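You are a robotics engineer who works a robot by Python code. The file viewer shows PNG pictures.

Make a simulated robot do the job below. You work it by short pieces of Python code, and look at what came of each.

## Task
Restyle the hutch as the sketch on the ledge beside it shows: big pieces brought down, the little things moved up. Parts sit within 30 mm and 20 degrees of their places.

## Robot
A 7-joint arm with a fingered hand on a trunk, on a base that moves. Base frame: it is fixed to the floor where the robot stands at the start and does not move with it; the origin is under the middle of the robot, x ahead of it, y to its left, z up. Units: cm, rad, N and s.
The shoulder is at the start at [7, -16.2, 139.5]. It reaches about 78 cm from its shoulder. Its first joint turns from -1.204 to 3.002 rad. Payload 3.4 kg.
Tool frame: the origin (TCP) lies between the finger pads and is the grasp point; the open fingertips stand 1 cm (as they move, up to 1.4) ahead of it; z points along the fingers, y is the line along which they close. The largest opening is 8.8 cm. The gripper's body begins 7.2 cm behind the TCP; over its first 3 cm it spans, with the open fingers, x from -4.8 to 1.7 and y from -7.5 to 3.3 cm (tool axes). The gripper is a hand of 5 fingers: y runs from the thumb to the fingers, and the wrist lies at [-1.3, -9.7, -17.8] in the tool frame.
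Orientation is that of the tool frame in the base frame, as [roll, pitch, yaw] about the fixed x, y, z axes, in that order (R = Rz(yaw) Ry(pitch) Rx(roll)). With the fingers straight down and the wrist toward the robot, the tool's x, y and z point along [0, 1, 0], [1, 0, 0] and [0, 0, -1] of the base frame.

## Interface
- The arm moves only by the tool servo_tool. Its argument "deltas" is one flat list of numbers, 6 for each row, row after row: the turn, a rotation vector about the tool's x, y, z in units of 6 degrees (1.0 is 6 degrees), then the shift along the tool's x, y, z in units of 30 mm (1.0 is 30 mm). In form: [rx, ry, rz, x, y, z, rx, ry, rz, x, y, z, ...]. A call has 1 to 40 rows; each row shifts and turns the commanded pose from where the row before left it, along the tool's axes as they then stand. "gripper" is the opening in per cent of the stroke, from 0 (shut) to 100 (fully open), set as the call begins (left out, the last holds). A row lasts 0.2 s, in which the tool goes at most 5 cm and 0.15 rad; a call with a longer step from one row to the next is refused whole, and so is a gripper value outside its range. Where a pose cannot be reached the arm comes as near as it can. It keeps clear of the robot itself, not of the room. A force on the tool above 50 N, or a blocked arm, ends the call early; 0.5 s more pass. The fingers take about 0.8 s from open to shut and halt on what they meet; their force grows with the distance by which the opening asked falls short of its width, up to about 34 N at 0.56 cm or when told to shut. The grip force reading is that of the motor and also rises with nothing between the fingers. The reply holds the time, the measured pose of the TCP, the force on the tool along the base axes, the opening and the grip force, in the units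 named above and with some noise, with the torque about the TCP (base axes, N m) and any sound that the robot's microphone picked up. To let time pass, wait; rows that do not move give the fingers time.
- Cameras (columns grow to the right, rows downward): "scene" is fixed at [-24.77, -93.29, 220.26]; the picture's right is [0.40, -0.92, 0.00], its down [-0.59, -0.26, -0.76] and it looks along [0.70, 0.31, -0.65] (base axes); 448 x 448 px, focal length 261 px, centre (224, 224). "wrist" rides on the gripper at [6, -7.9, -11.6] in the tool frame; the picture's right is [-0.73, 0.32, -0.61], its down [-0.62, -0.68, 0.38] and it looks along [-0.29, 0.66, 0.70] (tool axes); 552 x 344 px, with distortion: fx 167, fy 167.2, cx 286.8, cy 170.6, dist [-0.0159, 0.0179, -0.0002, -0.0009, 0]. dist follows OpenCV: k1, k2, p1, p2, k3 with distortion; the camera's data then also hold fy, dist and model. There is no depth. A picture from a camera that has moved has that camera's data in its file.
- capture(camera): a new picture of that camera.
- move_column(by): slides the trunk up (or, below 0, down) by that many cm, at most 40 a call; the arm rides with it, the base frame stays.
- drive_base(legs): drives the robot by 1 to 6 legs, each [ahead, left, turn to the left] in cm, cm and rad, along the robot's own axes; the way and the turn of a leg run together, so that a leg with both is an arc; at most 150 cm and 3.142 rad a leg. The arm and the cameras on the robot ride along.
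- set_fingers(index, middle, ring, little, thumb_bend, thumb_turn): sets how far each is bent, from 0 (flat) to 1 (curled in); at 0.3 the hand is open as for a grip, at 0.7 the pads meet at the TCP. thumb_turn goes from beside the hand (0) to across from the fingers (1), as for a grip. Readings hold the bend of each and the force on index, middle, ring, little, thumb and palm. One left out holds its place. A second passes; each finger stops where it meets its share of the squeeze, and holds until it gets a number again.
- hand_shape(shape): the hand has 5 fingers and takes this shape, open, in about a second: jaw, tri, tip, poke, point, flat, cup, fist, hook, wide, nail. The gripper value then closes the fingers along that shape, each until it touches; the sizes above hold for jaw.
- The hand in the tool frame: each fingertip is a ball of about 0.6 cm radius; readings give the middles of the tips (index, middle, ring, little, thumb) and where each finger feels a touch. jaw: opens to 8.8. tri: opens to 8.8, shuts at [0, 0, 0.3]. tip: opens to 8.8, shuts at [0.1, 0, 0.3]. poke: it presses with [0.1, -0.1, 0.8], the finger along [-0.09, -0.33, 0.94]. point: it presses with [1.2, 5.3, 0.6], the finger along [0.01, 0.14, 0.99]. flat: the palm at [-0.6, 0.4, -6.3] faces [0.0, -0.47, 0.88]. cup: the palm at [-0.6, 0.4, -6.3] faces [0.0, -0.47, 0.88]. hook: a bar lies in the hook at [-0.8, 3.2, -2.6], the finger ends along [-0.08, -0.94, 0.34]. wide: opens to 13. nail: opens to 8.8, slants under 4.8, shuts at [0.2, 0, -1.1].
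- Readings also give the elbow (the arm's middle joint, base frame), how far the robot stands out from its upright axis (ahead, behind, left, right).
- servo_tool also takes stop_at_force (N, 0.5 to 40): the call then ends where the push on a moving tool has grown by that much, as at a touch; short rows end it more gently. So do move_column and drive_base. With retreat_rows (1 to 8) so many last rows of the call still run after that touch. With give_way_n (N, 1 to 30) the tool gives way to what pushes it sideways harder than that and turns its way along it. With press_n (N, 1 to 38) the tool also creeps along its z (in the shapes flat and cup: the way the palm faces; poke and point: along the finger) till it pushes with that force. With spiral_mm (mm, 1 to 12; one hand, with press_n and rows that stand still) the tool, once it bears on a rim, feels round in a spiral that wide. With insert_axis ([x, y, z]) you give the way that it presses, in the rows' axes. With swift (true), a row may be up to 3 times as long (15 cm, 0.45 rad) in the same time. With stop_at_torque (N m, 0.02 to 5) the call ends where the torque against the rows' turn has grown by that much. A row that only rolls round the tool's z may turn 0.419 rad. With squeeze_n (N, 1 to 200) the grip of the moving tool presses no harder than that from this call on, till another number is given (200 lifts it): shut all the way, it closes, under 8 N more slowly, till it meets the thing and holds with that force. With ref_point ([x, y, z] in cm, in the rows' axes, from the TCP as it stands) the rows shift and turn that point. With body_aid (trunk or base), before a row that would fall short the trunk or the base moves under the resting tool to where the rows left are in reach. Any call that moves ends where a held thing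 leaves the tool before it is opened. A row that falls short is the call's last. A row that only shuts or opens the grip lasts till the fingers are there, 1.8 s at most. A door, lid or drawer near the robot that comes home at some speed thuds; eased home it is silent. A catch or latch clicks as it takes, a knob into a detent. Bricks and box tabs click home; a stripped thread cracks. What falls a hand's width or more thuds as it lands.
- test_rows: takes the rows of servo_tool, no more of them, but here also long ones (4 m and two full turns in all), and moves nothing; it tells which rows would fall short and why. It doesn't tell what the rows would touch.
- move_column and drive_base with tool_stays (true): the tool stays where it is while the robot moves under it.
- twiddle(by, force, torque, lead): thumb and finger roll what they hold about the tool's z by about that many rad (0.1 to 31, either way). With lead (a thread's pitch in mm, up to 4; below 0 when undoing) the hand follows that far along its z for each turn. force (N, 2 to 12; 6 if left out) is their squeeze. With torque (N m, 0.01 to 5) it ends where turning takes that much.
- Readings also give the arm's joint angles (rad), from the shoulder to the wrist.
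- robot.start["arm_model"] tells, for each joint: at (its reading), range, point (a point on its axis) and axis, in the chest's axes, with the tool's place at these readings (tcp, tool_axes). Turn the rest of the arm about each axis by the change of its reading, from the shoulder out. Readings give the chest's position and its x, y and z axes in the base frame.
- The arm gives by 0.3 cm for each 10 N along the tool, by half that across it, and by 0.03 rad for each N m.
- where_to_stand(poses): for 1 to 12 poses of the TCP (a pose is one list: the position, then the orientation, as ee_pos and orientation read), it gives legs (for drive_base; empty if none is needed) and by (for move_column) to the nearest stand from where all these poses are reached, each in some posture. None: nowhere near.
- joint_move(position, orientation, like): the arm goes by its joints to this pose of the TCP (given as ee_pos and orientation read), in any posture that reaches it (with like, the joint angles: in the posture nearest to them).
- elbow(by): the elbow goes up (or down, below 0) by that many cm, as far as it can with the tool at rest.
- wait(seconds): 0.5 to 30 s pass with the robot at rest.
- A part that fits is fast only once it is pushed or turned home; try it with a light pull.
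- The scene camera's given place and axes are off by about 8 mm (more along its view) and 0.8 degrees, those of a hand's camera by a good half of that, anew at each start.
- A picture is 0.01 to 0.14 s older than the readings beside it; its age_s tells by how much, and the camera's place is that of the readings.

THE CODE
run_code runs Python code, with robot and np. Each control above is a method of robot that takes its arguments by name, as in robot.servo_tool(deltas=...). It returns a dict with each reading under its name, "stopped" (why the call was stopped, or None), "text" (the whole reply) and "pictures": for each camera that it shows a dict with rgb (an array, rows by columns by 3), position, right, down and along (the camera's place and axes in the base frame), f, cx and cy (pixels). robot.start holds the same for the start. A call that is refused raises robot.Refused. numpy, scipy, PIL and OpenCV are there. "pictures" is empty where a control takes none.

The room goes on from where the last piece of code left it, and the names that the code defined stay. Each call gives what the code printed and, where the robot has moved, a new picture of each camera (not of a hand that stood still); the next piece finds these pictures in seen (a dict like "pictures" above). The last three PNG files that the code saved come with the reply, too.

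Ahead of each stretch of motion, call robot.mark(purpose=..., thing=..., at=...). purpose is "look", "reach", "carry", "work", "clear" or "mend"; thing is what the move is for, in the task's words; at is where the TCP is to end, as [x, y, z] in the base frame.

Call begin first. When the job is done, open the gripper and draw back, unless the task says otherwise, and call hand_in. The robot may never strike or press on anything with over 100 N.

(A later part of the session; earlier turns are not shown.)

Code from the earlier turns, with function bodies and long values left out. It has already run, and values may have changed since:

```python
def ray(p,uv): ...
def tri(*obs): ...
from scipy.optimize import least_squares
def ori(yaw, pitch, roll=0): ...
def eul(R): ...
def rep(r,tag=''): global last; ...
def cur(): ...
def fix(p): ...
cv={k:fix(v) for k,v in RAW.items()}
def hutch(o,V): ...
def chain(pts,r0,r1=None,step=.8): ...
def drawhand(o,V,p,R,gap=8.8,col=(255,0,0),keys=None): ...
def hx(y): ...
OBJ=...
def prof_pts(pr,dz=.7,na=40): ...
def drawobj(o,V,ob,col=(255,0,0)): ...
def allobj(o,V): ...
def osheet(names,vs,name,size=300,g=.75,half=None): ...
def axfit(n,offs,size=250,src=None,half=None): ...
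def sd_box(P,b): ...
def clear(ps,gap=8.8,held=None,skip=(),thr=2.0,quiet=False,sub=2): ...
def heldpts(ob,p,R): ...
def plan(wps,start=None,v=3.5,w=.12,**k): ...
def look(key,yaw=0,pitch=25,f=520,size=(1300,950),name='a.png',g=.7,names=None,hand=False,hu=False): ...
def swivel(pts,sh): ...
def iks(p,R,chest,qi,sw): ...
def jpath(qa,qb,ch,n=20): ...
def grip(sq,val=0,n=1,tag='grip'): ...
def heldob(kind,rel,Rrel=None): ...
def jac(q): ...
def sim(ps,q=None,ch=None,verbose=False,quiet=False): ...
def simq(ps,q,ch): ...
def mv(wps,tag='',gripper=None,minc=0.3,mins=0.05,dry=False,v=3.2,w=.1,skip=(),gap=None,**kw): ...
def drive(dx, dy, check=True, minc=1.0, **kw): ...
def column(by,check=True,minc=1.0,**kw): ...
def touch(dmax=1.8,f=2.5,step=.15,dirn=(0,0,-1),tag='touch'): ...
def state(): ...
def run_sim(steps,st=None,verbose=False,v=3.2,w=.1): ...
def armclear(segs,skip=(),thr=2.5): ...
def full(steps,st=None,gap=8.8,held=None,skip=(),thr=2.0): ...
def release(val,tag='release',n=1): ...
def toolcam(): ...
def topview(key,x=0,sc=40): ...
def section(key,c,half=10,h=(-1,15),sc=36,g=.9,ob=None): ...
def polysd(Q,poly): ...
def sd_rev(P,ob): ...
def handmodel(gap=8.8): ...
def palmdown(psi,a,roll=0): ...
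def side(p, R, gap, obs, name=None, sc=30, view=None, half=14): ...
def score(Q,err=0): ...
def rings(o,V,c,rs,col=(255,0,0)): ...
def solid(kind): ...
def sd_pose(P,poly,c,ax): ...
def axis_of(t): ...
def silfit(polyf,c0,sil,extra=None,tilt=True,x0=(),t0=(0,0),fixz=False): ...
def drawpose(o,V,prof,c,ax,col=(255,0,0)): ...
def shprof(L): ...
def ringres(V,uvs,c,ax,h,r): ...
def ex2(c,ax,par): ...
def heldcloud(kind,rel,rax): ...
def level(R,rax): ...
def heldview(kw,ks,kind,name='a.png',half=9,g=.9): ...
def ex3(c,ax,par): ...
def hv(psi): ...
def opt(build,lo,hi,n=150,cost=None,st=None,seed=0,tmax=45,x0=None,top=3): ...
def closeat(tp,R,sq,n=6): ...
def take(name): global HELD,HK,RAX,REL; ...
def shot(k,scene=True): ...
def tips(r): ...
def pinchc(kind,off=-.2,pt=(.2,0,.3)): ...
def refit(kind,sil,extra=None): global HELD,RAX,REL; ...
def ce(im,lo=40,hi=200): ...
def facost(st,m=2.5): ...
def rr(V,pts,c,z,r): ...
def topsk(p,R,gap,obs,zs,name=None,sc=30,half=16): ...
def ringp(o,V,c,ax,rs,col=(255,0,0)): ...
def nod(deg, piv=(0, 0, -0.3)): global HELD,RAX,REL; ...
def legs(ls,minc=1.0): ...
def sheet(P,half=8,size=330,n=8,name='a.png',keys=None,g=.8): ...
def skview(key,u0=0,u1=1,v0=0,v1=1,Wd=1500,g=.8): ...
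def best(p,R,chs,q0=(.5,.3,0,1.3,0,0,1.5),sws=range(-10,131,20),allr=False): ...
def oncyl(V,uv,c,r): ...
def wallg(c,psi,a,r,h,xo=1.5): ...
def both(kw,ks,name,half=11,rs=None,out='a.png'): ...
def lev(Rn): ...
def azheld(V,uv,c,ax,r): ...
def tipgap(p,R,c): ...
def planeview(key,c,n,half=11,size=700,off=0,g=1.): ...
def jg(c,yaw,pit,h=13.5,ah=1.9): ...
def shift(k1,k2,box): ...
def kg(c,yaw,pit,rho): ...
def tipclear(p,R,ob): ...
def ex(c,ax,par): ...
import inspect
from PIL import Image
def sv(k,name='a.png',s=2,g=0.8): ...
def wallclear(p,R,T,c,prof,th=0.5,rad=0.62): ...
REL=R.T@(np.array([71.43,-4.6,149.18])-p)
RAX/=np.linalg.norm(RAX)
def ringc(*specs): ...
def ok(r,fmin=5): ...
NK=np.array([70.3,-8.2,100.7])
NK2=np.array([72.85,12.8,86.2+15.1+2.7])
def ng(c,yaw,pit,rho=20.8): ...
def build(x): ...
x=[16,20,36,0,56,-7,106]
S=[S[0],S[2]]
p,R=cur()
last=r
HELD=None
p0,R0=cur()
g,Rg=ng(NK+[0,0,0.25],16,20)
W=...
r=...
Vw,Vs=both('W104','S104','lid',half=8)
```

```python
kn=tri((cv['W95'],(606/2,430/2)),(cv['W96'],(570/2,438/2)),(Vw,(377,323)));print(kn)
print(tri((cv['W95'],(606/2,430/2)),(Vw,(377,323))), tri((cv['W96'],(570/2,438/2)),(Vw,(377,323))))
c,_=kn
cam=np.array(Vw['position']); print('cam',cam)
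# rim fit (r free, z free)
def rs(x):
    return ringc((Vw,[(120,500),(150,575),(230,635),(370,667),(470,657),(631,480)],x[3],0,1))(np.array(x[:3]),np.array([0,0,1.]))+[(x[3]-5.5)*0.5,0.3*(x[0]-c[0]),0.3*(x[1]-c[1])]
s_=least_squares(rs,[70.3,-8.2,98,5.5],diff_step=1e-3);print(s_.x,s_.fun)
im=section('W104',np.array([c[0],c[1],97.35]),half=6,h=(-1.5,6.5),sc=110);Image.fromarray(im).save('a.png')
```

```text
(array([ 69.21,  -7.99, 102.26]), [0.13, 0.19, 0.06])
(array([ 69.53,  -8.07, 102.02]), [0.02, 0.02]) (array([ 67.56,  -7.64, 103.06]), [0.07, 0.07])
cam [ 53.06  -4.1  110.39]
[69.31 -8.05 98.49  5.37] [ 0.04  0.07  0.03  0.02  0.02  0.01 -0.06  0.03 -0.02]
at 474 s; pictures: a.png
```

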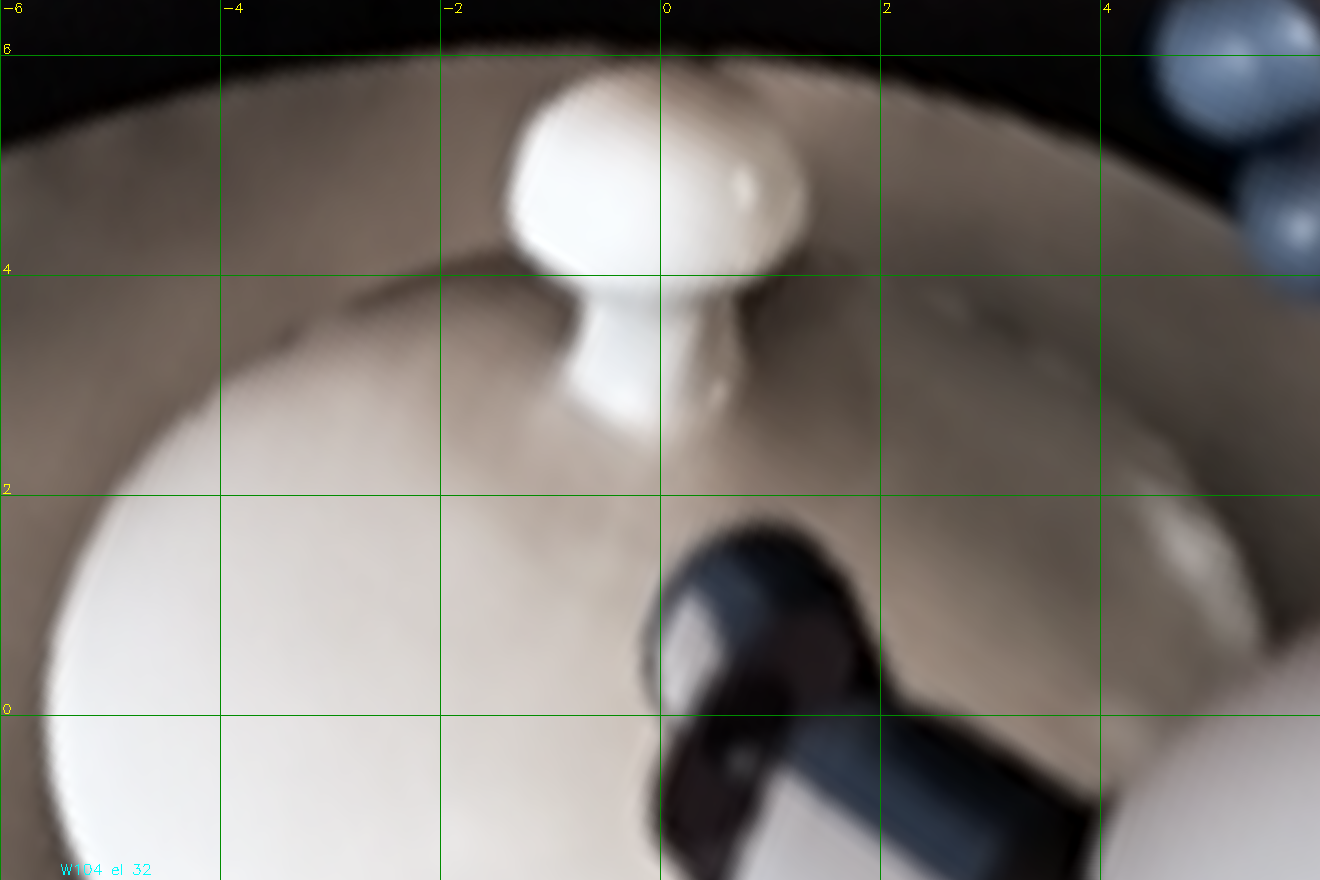

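```python
NK=np.array([69.65,-8.08,100.7]); OBJ['lid']=('lid',69.6,-8.07,98.1)
g,Rg=ng(NK+[0,0,0.3],16,20)
g=g-Rg[:,1]*(-0.3)   # a little to the fingers' side: thumb nearer the knob
robot.mark(purpose='reach',thing='jar lid',at=[float(v) for v in g])
r=mv([(g-hv(16)*2+[0,0,0.45],Rg,1.2),(g,Rg,0.7)],'at knob',skip=('lid',));tips(r)
p,R=cur();print(p+np.array(r['fingertips'])@R.T)
shot(105); Vw,Vs=both('W105','S105','lid',half=8)
```

```text
clear(8 rows): []
  joints 0.27 {'lim': 0.27, 'j': 7.0, 'sig': 7.34, 'j2': 1.12, 'j6': -0.51, 'j4': 1.13, 'step': 0.05} step 0.05
at knob t 475.8 pos [69.91, -8.32, 101.33] F [0.7, 0.2, 0.5] M [0.02, 0.01, 0.0] gap 4.19 ff [0.0, 0.0, 0.0, 0.0, 0.0, 0.1] q [1.587, 0.949, -1.639, 1.133, 0.098, -0.517, 2.623] elb [23.36, -6.91, 104.3] base [-4.23, 32.53, 0.006] chz 104.38  
   [[0.52, 3.13, 0.34], [-0.85, 3.04, 0.26], [-2.27, 5.55, -0.05], [-3.89, 5.33, -1.97], [0.03, -2.62, 0.09]] None mean None gf 0.0
[[ 71.49 -10.73 102.69]
 [ 71.09 -11.25 101.48]
 [ 71.45 -14.11 101.15]
 [ 69.29 -15.1  100.3 ]
 [ 69.02  -6.01 100.47]]
at 476 s; pictures: scene, wrist, a.png
```

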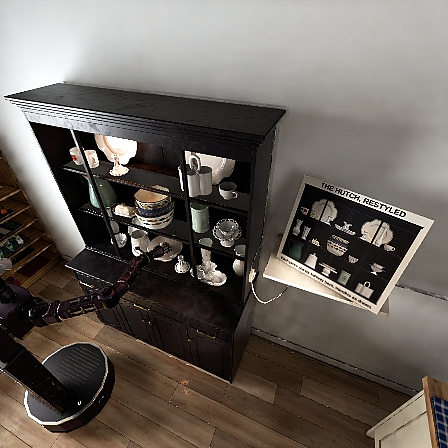

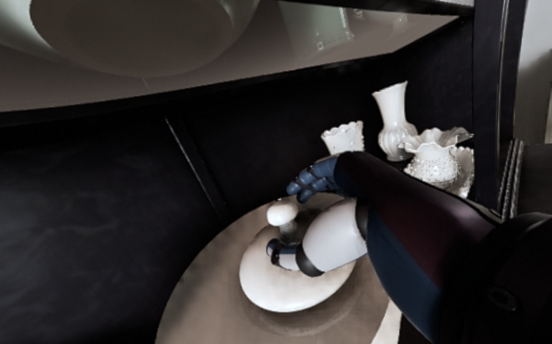

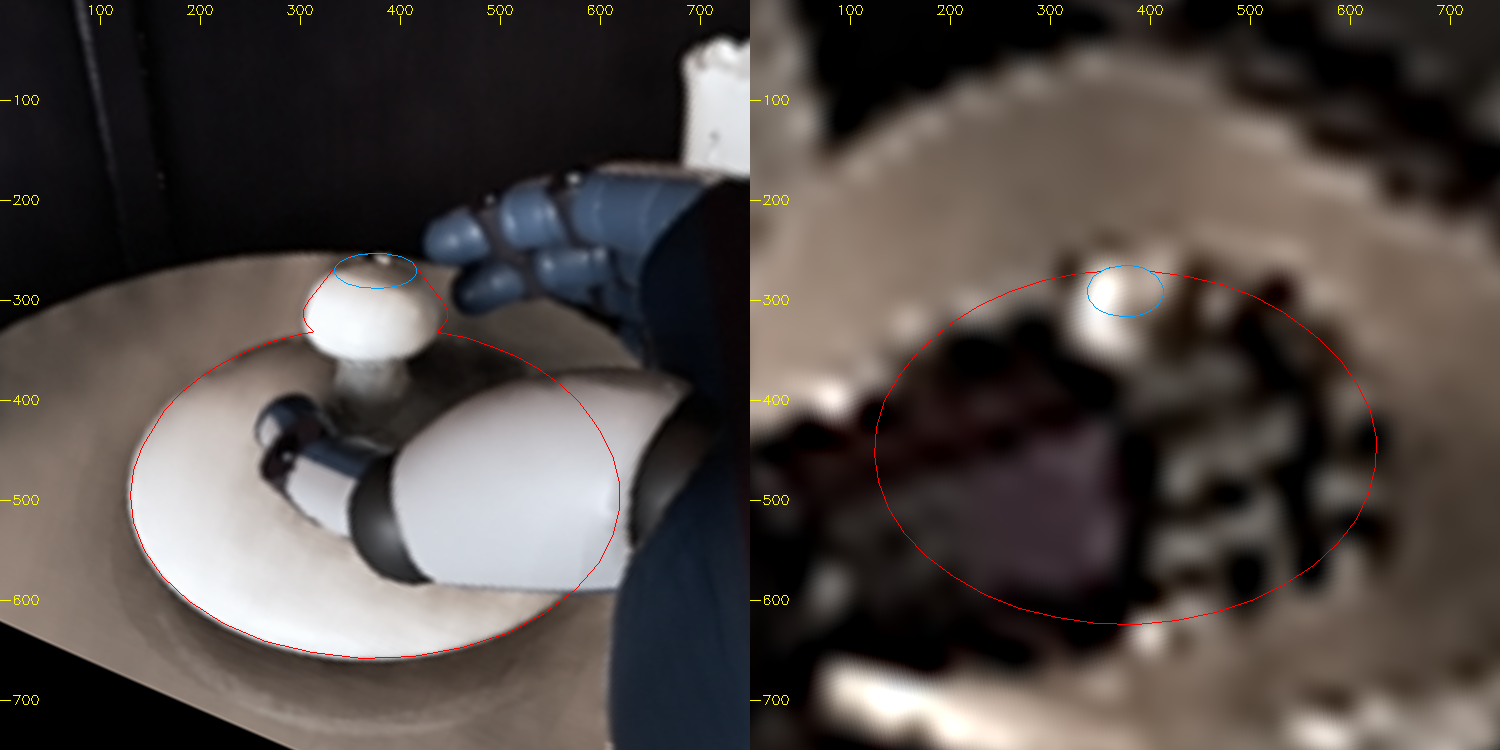

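```python
r=robot.set_fingers(middle=0.8,thumb_bend=0.85);rep(r,'pinch');tips(r);print(r['bend'])
p,R=cur();print(p+np.array(r['fingertips'])@R.T)
shot(106); Vw,Vs=both('W106','S106','lid',half=8)
```

```text
pinch t 477.8 pos [69.95, -8.29, 101.37] F [0.0, -0.1, -0.5] M [-0.03, -0.01, -0.02] gap 1.78 ff [1.0, 4.4, 0.0, 0.0, 5.3, 0.0] q [1.587, 0.948, -1.641, 1.134, 0.098, -0.518, 2.621] elb [23.58, -6.81, 104.56] base [-4.23, 32.53, 0.006] chz 104.38  
   [[0.47, 3.09, 0.44], [-0.98, 1.98, 0.11], [-2.27, 5.55, -0.05], [-3.89, 5.31, -2.06], [0.21, -0.11, 0.08]] [[0.43, 2.61, 0.18], [-0.81, 1.68, 0.03], None, None, [0.31, 0.35, -0.06]] mean [-0.12, 0.03, -0.23] gf 5.5
[0.47, 0.59, 0.26, 0.2, 0.71, 1.0]
[[ 71.59 -10.67 102.64]
 [ 70.58 -10.4  101.11]
 [ 71.49 -14.08 101.19]
 [ 69.24 -15.08 100.36]
 [ 70.03  -8.09 101.49]]
at 478 s; pictures: scene, wrist, a.png
```

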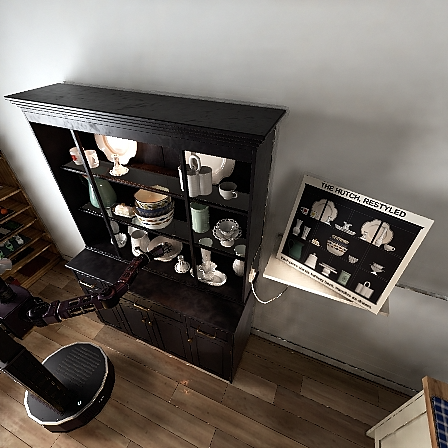

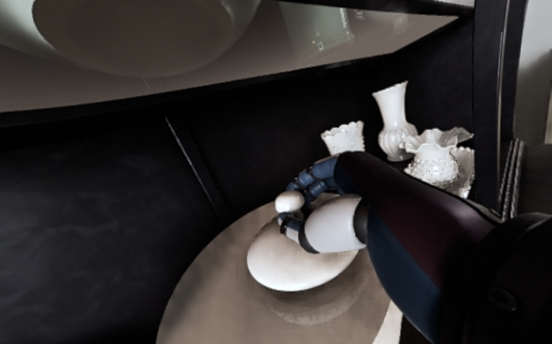

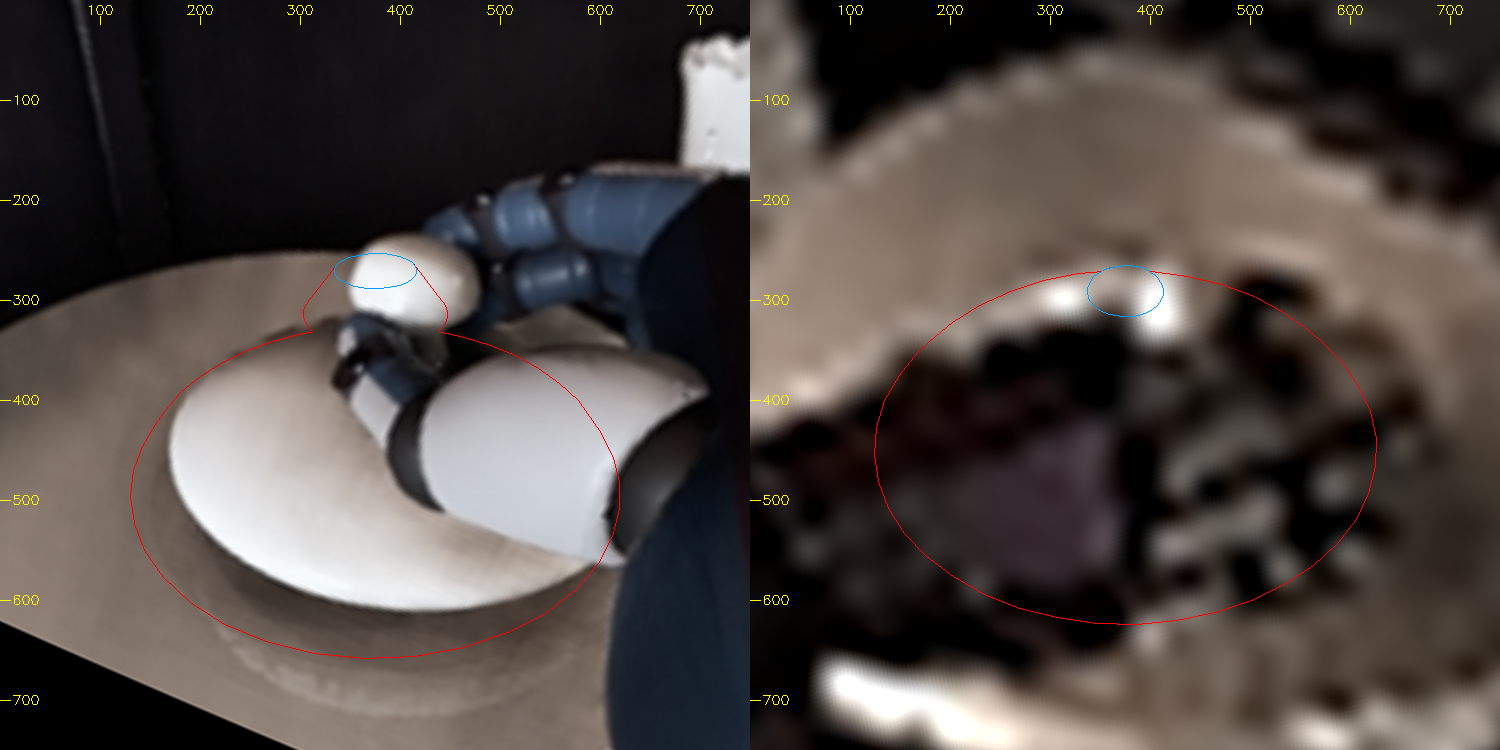

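```python
OBJ['lid']=('lid',70.15,-9.25,98.4); take('lid')
p,R=cur()
g2,R2=ng(NK2,36,20)
robot.mark(purpose='carry',thing='jar lid',at=[float(v) for v in g2])
r=mv([(p+[0,0,3.0],R,0.8)],'lift',minc=-2);tips(r)
shot(107); Vw,Vs=heldview('W107','S107','lid',half=8)
```

```text
clear(6 rows): [(1.3, 'o:stand', 'HELD', 0), (1.3, 'o:stand', 'fing', 0)]
  joints 0.3 {'lim': 0.38, 'j': 7.0, 'sig': 6.99, 'j2': 0.95, 'j6': -0.51, 'j4': 1.11, 'step': 0.03} step 0.03
lift t 479.4 pos [69.92, -8.39, 104.3] F [-0.1, -0.4, -3.1] M [-0.01, 0.03, 0.0] gap 1.74 ff [1.3, 4.1, 0.0, 0.1, 5.0, 0.0] q [1.662, 0.946, -1.662, 1.127, 0.211, -0.518, 2.512] elb [23.82, -6.65, 105.88] base [-4.23, 32.53, 0.006] chz 104.29  
   [[0.47, 3.09, 0.44], [-1.12, 1.88, 0.14], [-2.27, 5.55, -0.05], [-3.89, 5.31, -2.06], [0.27, -0.12, 0.06]] [[0.45, 2.67, 0.13], [-0.61, 1.72, 0.15], None, None, [0.35, 0.39, -0.11]] mean None gf 5.5
held base [ 70.12  -9.37 101.34] axis [0.   0.01 1.  ]
at 479 s; pictures: scene, wrist, a.png
```

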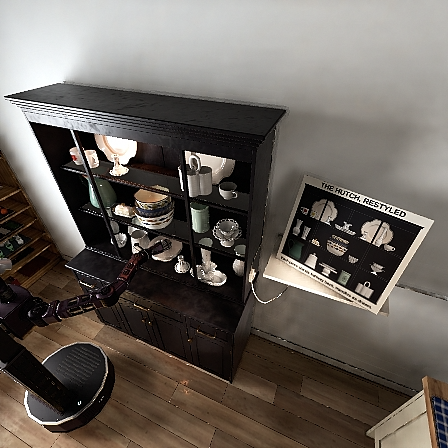

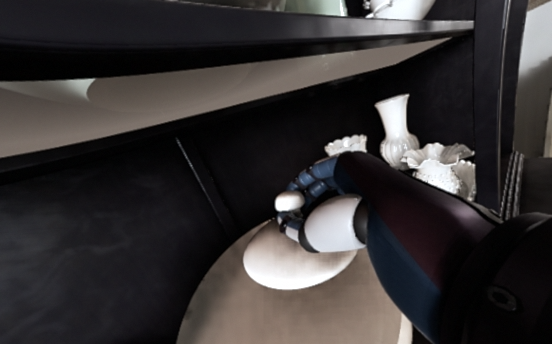

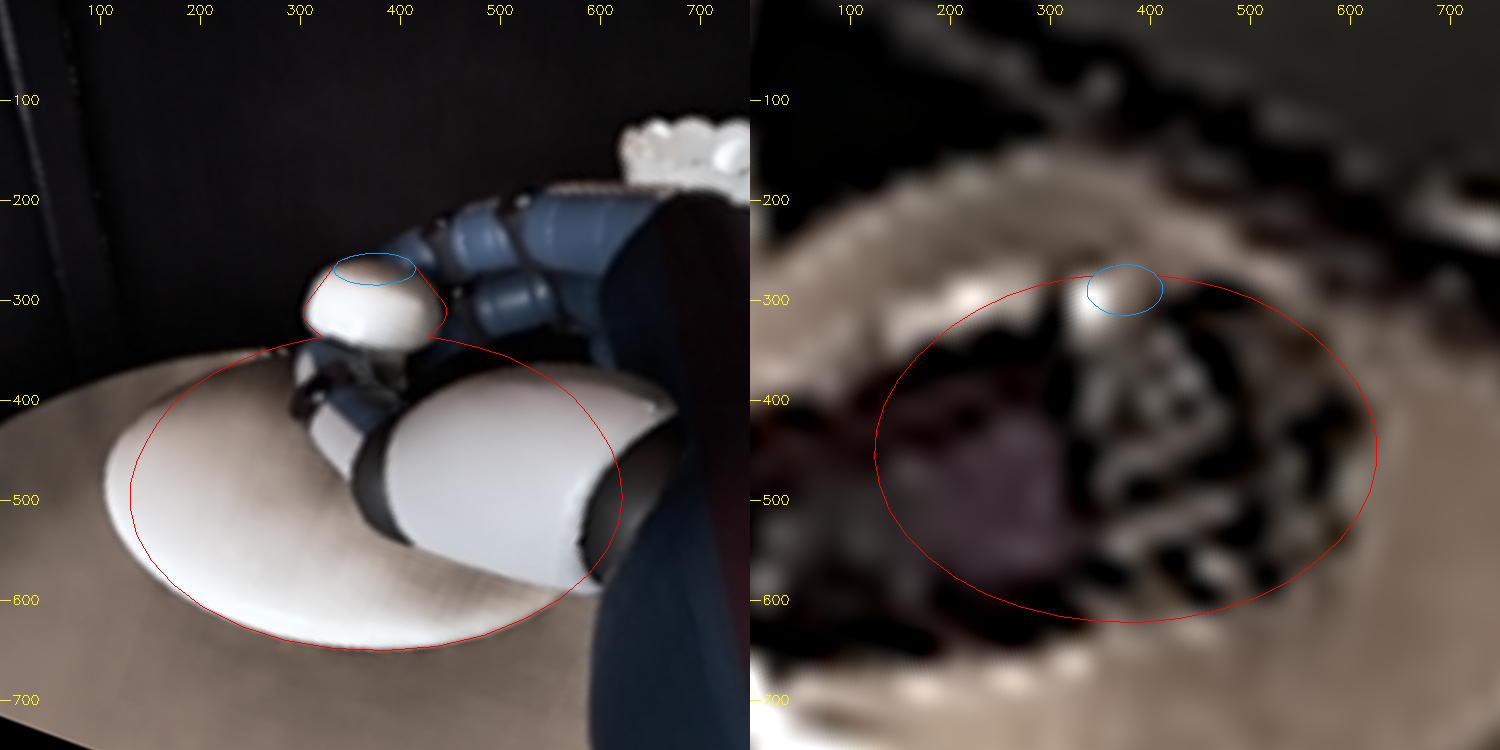

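```python
p,R=cur(); T=p+np.array(last['fingertips'])@R.T; mid=(T[1]+T[4])/2; print(mid)
def ex_(c,ax,*a):
    k=c+ax*3.9; cam=np.array(Vw['position']); d=ray(Vw,(371,306)); d=np.array(d[1] if isinstance(d,tuple) else d); d/=np.linalg.norm(d)
    n=c+ax*2.7-mid
    return list(np.cross(k-cam,d))+list(0.6*n)+ringc((Vw,[(104,480),(125,548),(200,612),(290,642),(380,649),(470,635),(545,600)],5.4,0.35,1))(c,ax)
def fitpose(ex,c0,ax0):
    f=lambda x: ex(x[:3],np.array([x[3],x[4],1])/np.linalg.norm([x[3],x[4],1]))
    s=least_squares(f,list(c0)+[ax0[0]/ax0[2],ax0[1]/ax0[2]],diff_step=None,x_scale=[1,1,1,.1,.1],jac='3-point')
    ax=np.array([s.x[3],s.x[4],1]);ax/=np.linalg.norm(ax);print('c',s.x[:3],'ax',ax,'tilt',np.degrees(np.arccos(ax[2])).round(1),'rms',np.sqrt(np.mean(s.fun**2)).round(3));return s.x[:3],ax
c,ax=fitpose(ex_,p+R@REL,R@RAX)
REL=R.T@(c-p);RAX=R.T@ax;HELD=heldcloud('lid') if False else HELD
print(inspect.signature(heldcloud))
Vw,Vs=heldview('W107','S107','lid',half=8)
```

```text
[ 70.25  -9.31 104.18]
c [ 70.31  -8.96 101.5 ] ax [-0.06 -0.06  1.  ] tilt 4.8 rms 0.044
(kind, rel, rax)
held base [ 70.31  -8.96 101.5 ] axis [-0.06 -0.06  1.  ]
at 479 s; pictures: a.png
```

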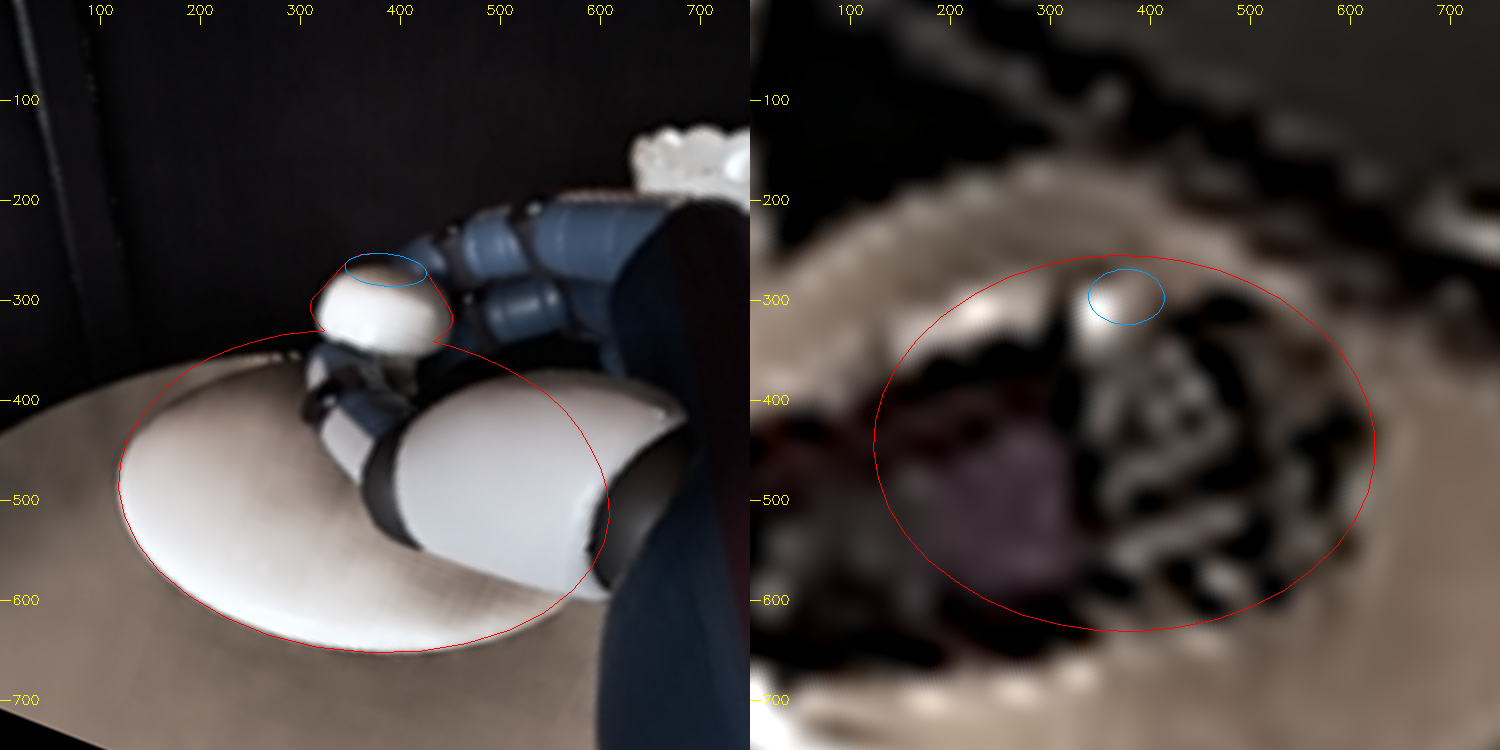

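```python
HELD=heldcloud('lid',REL,RAX)
p0,R0=cur()
LB=np.array([72.85,12.8,101.3])
for y2 in (30,36,42):
    R2=lev(ori(y2,20,-20.8)); g2=LB-R2@REL
    W=[(g2+[-3,-13,1.7],lev(ori(y2-8,20,-20.8))),(g2+[0,0,1.6],R2)]
    print(y2,g2,eul(R2) if False else R2[:,2]); full([('arm',W)],gap=1.8,held=HELD,thr=3)
```

```text
30 [ 72.44  13.47 104.07] [ 0.8   0.44 -0.41]
 arm {'lim': 0.49, 'j': 7.0, 'sig': 7.05, 'j2': 0.95, 'j6': -0.52, 'j4': 1.13, 'step': 0.07} err 0 step 0.07 end [ 1.72  0.65 -1.7   1.24  0.3  -0.68  2.44] sw 95
score 0.26 {'lim': 0.49, 'j': 7.0, 'sig': 7.05, 'j2': 0.95, 'j6': -0.52, 'j4': 1.13, 'step': 0.07}
clear(9 rows): [(1.6, 'o:jar', 'HELD', 5), (1.8, 'o:jar', 'fing', 8)]
forearm: []
36 [ 72.37  13.42 104.07] [ 0.75  0.52 -0.41]
 arm {'lim': 0.49, 'j': 7.0, 'sig': 6.69, 'j2': 0.95, 'j6': -0.48, 'j4': 1.13, 'step': 0.06} err 0 step 0.06 end [ 1.73  0.68 -1.72  1.21  0.34 -0.51  2.39] sw 96
score 0.27 {'lim': 0.49, 'j': 7.0, 'sig': 6.69, 'j2': 0.95, 'j6': -0.48, 'j4': 1.13, 'step': 0.06}
clear(9 rows): [(1.6, 'o:jar', 'HELD', 5), (1.8, 'o:jar', 'fing', 8)]
forearm: []
42 [ 72.31  13.37 104.07] [ 0.69  0.6  -0.41]
 arm {'lim': 0.49, 'j': 7.0, 'sig': 5.22, 'j2': 0.95, 'j6': -0.31, 'j4': 1.12, 'step': 0.07} err 0 step 0.07 end [ 1.76  0.69 -1.78  1.16  0.42 -0.34  2.34] sw 99
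score 0.26 {'lim': 0.49, 'j': 7.0, 'sig': 5.22, 'j2': 0.95, 'j6': -0.31, 'j4': 1.12, 'step': 0.07}
clear(10 rows): [(1.6, 'o:jar', 'HELD', 6), (1.8, 'o:jar', 'fing', 9)]
forearm: []
at 479 s; pictures: none, as the robot has not moved
```

```python
y2=33
R2=lev(ori(y2,20,-20.8)); g2=LB-R2@REL
W=[(g2+[-2.5,-13,1.8],lev(ori(y2-8,20,-20.8))),(g2+[0,0,1.6],R2)]
robot.mark(purpose='carry',thing='jar lid',at=[float(v) for v in g2])
r=mv(W,'over jar',v=2.2);tips(r)
shot(108); Vw,Vs=heldview('W108','S108','lid',half=9)
both('W108','S108','jar',half=13,out='b.png');
```

```text
clear(12 rows): []
  joints 0.29 {'lim': 0.49, 'j': 7.0, 'sig': 6.96, 'j2': 0.95, 'j6': -0.51, 'j4': 1.12, 'step': 0.04} step 0.04
over jar t 482.4 pos [72.36, 13.73, 106.0] F [-0.3, -0.4, -2.0] M [-0.01, -0.01, 0.02] gap 1.71 ff [1.3, 3.9, 0.0, 0.1, 5.0, 0.1] q [1.724, 0.679, -1.707, 1.251, 0.311, -0.614, 2.424] elb [28.53, -0.45, 108.53] base [-4.23, 32.53, 0.006] chz 104.88  
  off by [-0.05  0.28  0.33] 0.3
   [[0.47, 3.09, 0.44], [-1.12, 1.88, 0.14], [-2.27, 5.55, -0.05], [-3.89, 5.31, -2.06], [0.27, -0.12, 0.06]] [[0.51, 2.7, 0.23], [-0.72, 1.58, 0.07], None, None, [0.34, 0.46, -0.09]] mean None gf 5.3
held base [ 72.79  13.09 103.22] axis [ 0. -0.  1.]
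at 482 s; pictures: scene, wrist, a.png, b.png
```

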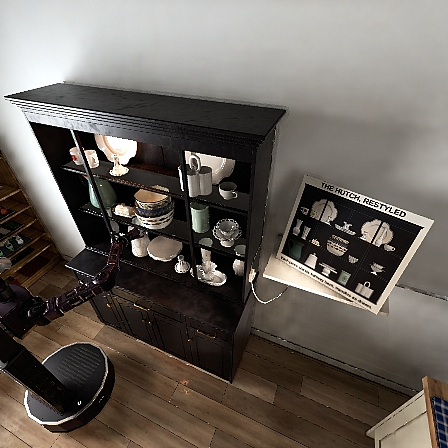

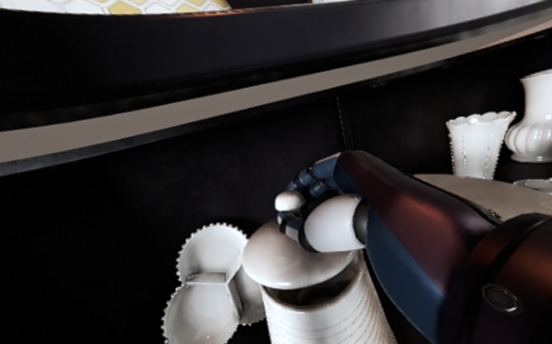

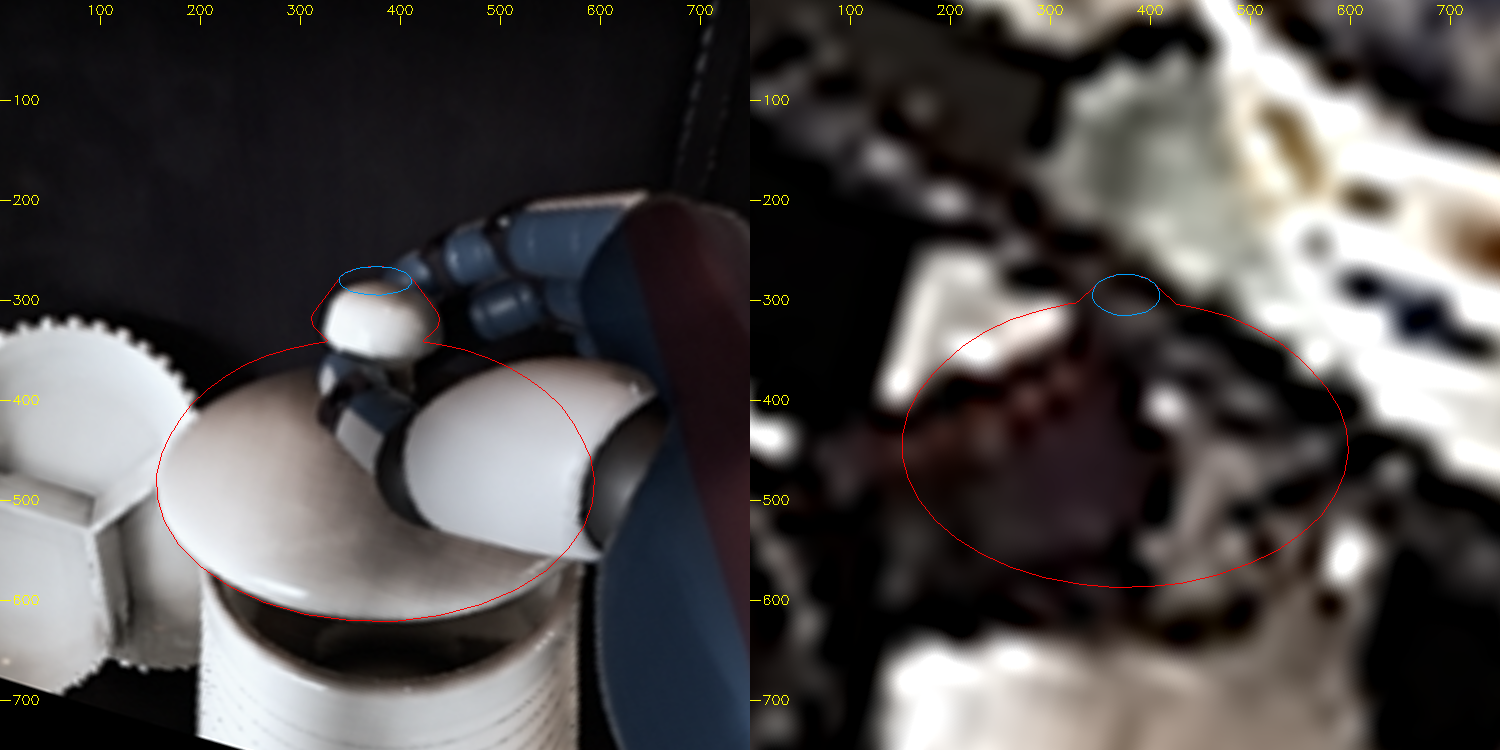

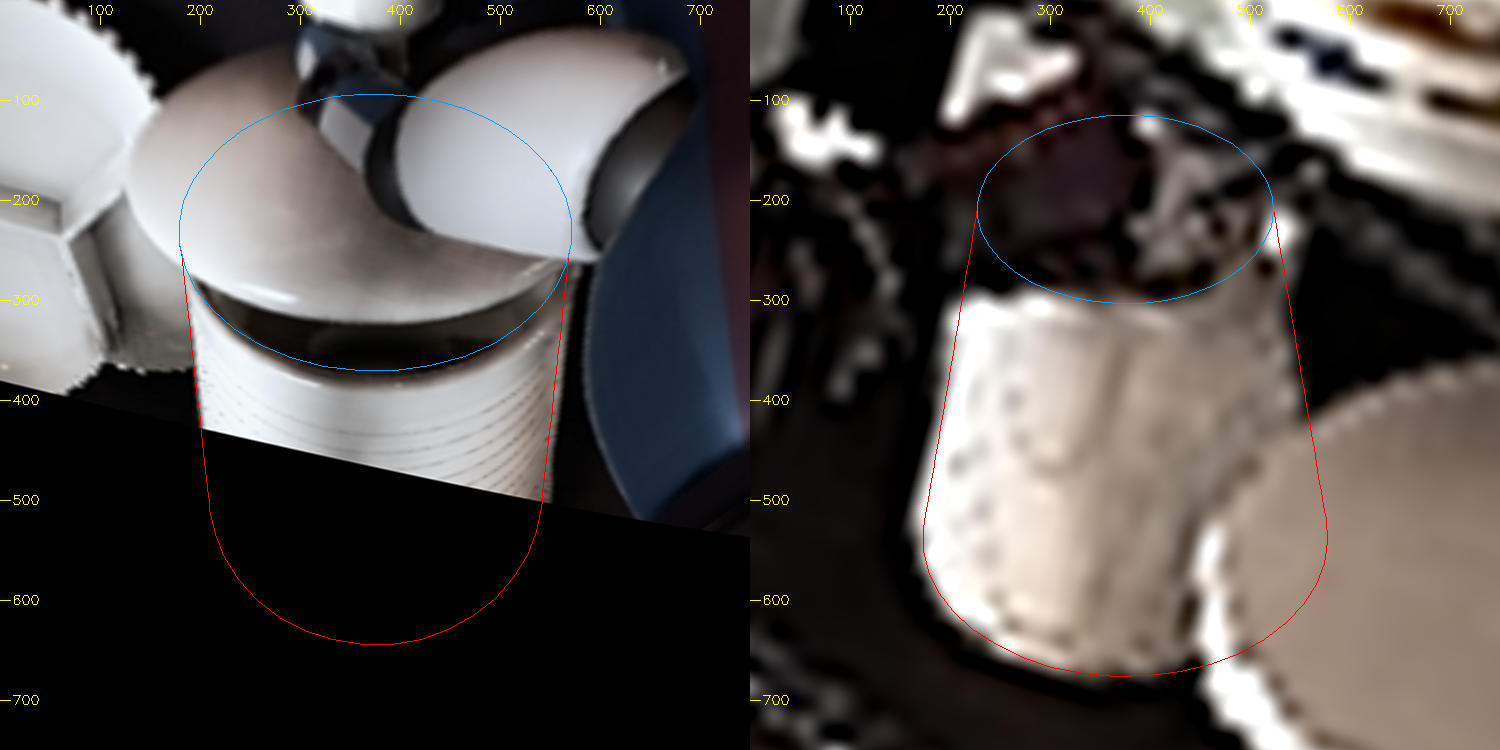

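```python
p,R=cur()
r=mv([(p+[-0.25,-0.35,-0.6],R,0.6)],'down',skip=('jar',))
print('base',cur()[0]+cur()[1]@REL)
r=touch(dmax=1.8,f=2.0,step=0.15)
print('base',cur()[0]+cur()[1]@REL)
shot(109); Vw,Vs=heldview('W109','S109','lid',half=9)
```

```text
clear(4 rows): []
  joints 0.31 {'lim': 0.57, 'j': 7.0, 'sig': 8.0, 'j2': 0.68, 'j6': -0.61, 'j4': 1.24, 'step': 0.02} step 0.02
down t 483.6 pos [72.02, 13.17, 105.24] F [0.3, 0.9, -1.4] M [0.01, -0.01, -0.03] gap 1.71 ff [1.4, 4.0, 0.0, 0.0, 5.1, 0.1] q [1.705, 0.705, -1.695, 1.285, 0.283, -0.62, 2.438] elb [28.58, -1.38, 107.63] base [-4.23, 32.53, 0.006] chz 104.88  
base [ 72.46  12.53 102.47]
touch t 485.1 pos [72.01, 13.28, 104.91] F [0.7, 0.4, 0.1] M [-0.02, -0.01, 0.02] gap 1.71 ff [1.3, 3.3, 0.0, 0.0, 5.0, 0.0] q [1.695, 0.702, -1.689, 1.276, 0.272, -0.616, 2.44] elb [28.67, -1.08, 107.65] base [-4.23, 32.53, 0.006] chz 104.88 STOP stopped in row 5: the force on the tool changed by as much as was asked; the commanded pose now lies on the row's line, as far along as the tool got
base [ 72.45  12.64 102.14]
held base [ 72.45  12.64 102.14] axis [ 0. -0.  1.]
at 485 s; pictures: scene, wrist, a.png
```

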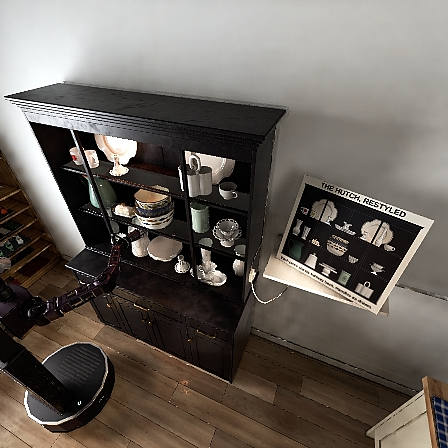

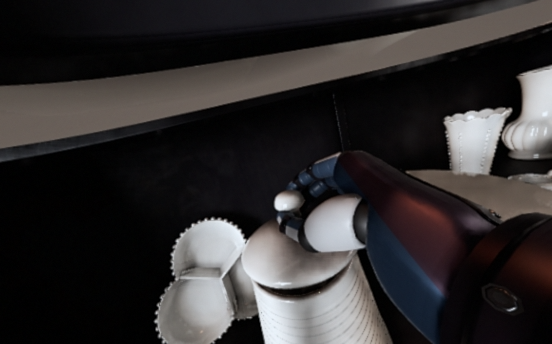

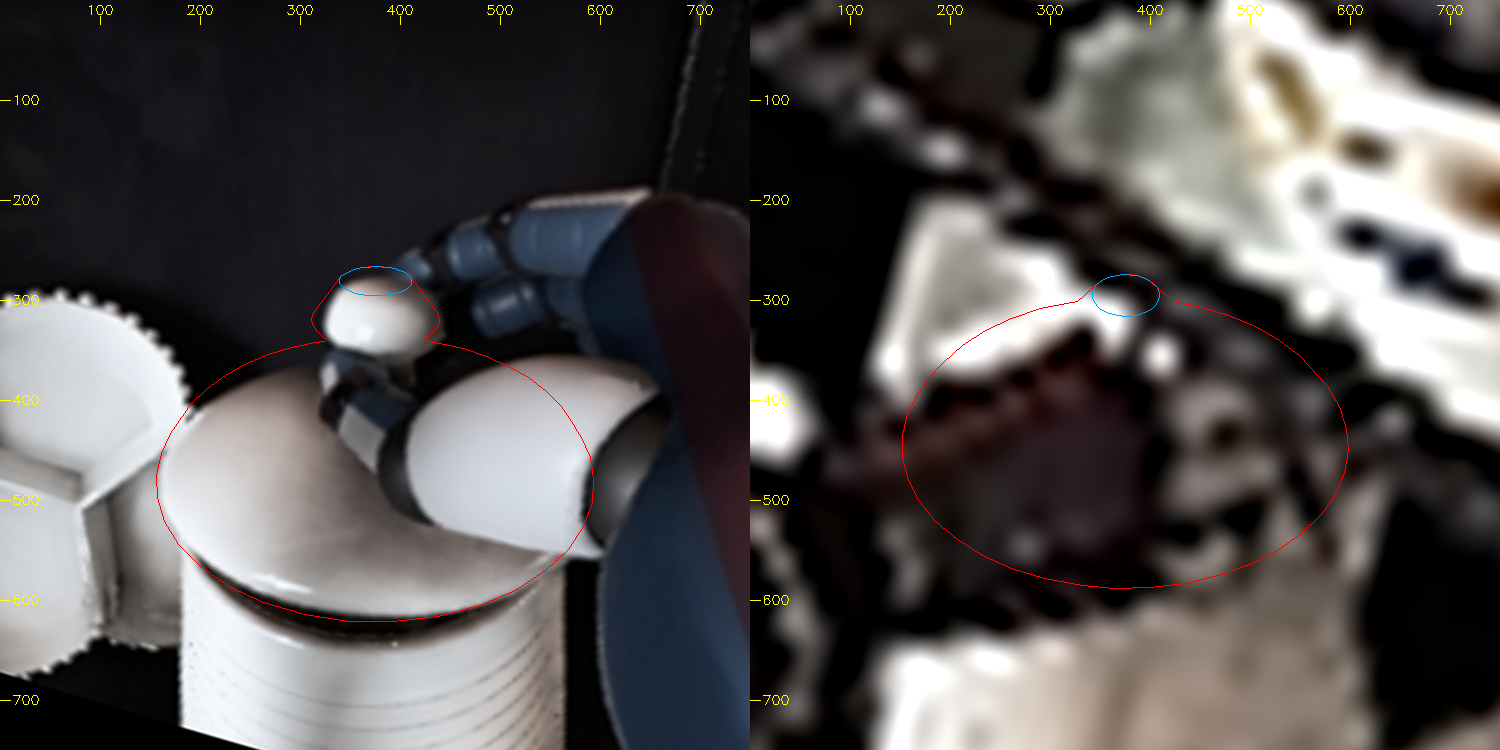

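```python
r=touch(dmax=0.9,f=3.0,step=0.1,dirn=np.array([0.85,0.1,-0.5])/np.linalg.norm([0.85,0.1,-0.5])) if False else None
p,R=cur()
r=mv([(p+[0.38,0.04,-0.1],R,0.25)],'slide',skip=('jar',))
print('base',cur()[0]+cur()[1]@REL)
r=touch(dmax=1.2,f=2.0,step=0.15)
print('base',cur()[0]+cur()[1]@REL)
shot(110); Vw,Vs=heldview('W110','S110','lid',half=9)
```

```text
clear(4 rows): []
  joints 0.31 {'lim': 0.56, 'j': 7.0, 'sig': 8.07, 'j2': 0.7, 'j6': -0.6, 'j4': 1.24, 'step': 0.02} step 0.02
slide t 486.0 pos [72.34, 13.25, 104.71] F [-1.8, 0.3, -0.4] M [-0.02, -0.03, -0.02] gap 1.71 ff [0.9, 3.5, 0.1, 0.0, 5.3, 0.1] q [1.686, 0.689, -1.686, 1.255, 0.271, -0.607, 2.438] elb [28.73, -0.83, 107.56] base [-4.24, 32.53, 0.006] chz 104.83  
base [ 72.78  12.61 101.94]
touch t 487.9 pos [72.28, 13.34, 104.34] F [-1.4, 1.7, -0.3] M [-0.03, -0.03, -0.03] gap 1.64 ff [0.9, 3.4, 0.0, 0.0, 5.5, 0.0] q [1.67, 0.693, -1.672, 1.264, 0.248, -0.613, 2.449] elb [28.7, -1.03, 106.89] base [-4.23, 32.53, 0.006] chz 104.83 STOP stopped in row 7: the force on the tool changed by as much as was asked; the commanded pose now lies on the row's line, as far along as the tool got
base [ 72.73  12.7  101.57]
held base [ 72.73  12.7  101.57] axis [-0. -0.  1.]
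at 488 s; pictures: scene, wrist, a.png
```

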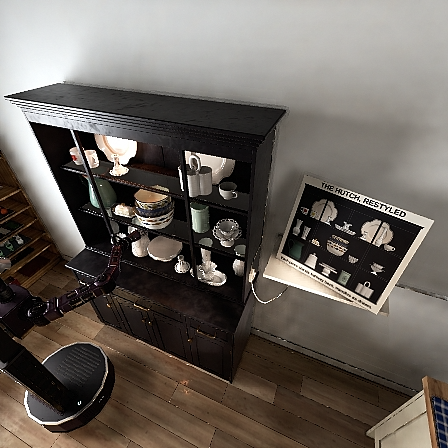

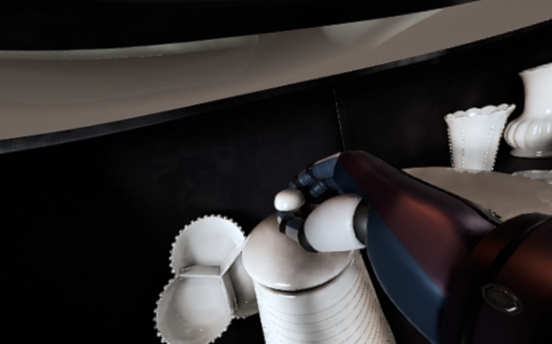

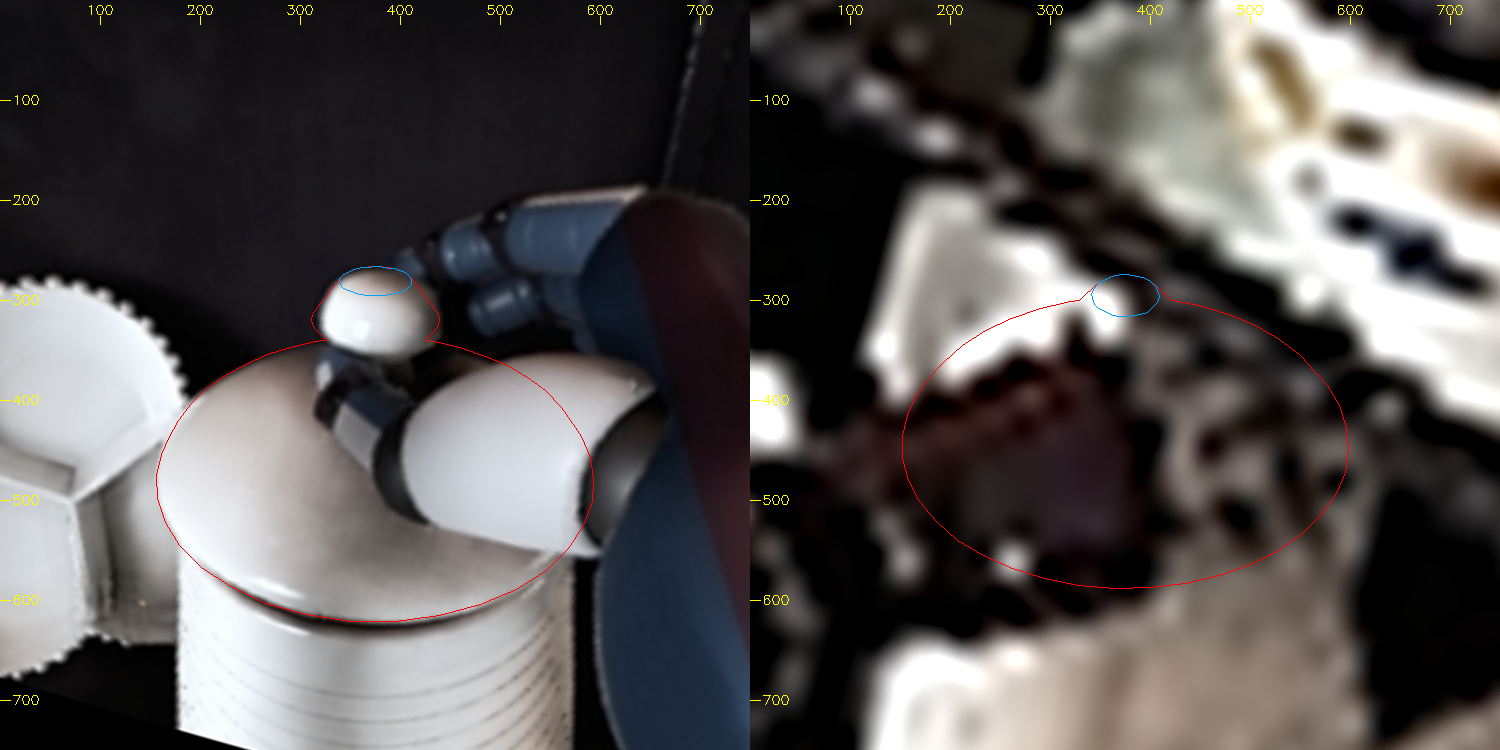

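```python
p,R=cur()
robot.mark(purpose='clear',thing='jar lid',at=[float(v) for v in p-hv(33)*6+[0,0,1]])
r=robot.set_fingers(index=0.33,middle=0.42,thumb_bend=0.58);rep(r,'open');tips(r);print(r['bend'])
HELD=None
OBJ['lid']=('lid',72.75,12.8,101.3)
shot(111); Vw,Vs=both('W111','S111','lid',half=9)
```

```text
open t 489.1 pos [72.2, 13.31, 104.34] F [-0.5, -0.4, 2.6] M [0.04, -0.02, -0.03] gap 4.32 ff [0.0, 0.0, 0.0, 0.0, 1.8, 0.1] q [1.67, 0.689, -1.672, 1.257, 0.251, -0.607, 2.447] elb [28.65, -0.71, 106.94] base [-4.23, 32.53, 0.006] chz 104.84  
   [[0.52, 3.9, 0.41], [-0.97, 3.29, 0.13], [-2.27, 5.55, -0.05], [-3.89, 5.31, -2.06], [0.1, -1.89, 0.17]] [None, None, None, None, [-0.38, -1.98, 0.86]] mean [-0.59, 0.15, 0.3] gf 1.0
[0.4, 0.46, 0.26, 0.2, 0.53, 1.0]
at 489 s; pictures: scene, wrist, a.png
```

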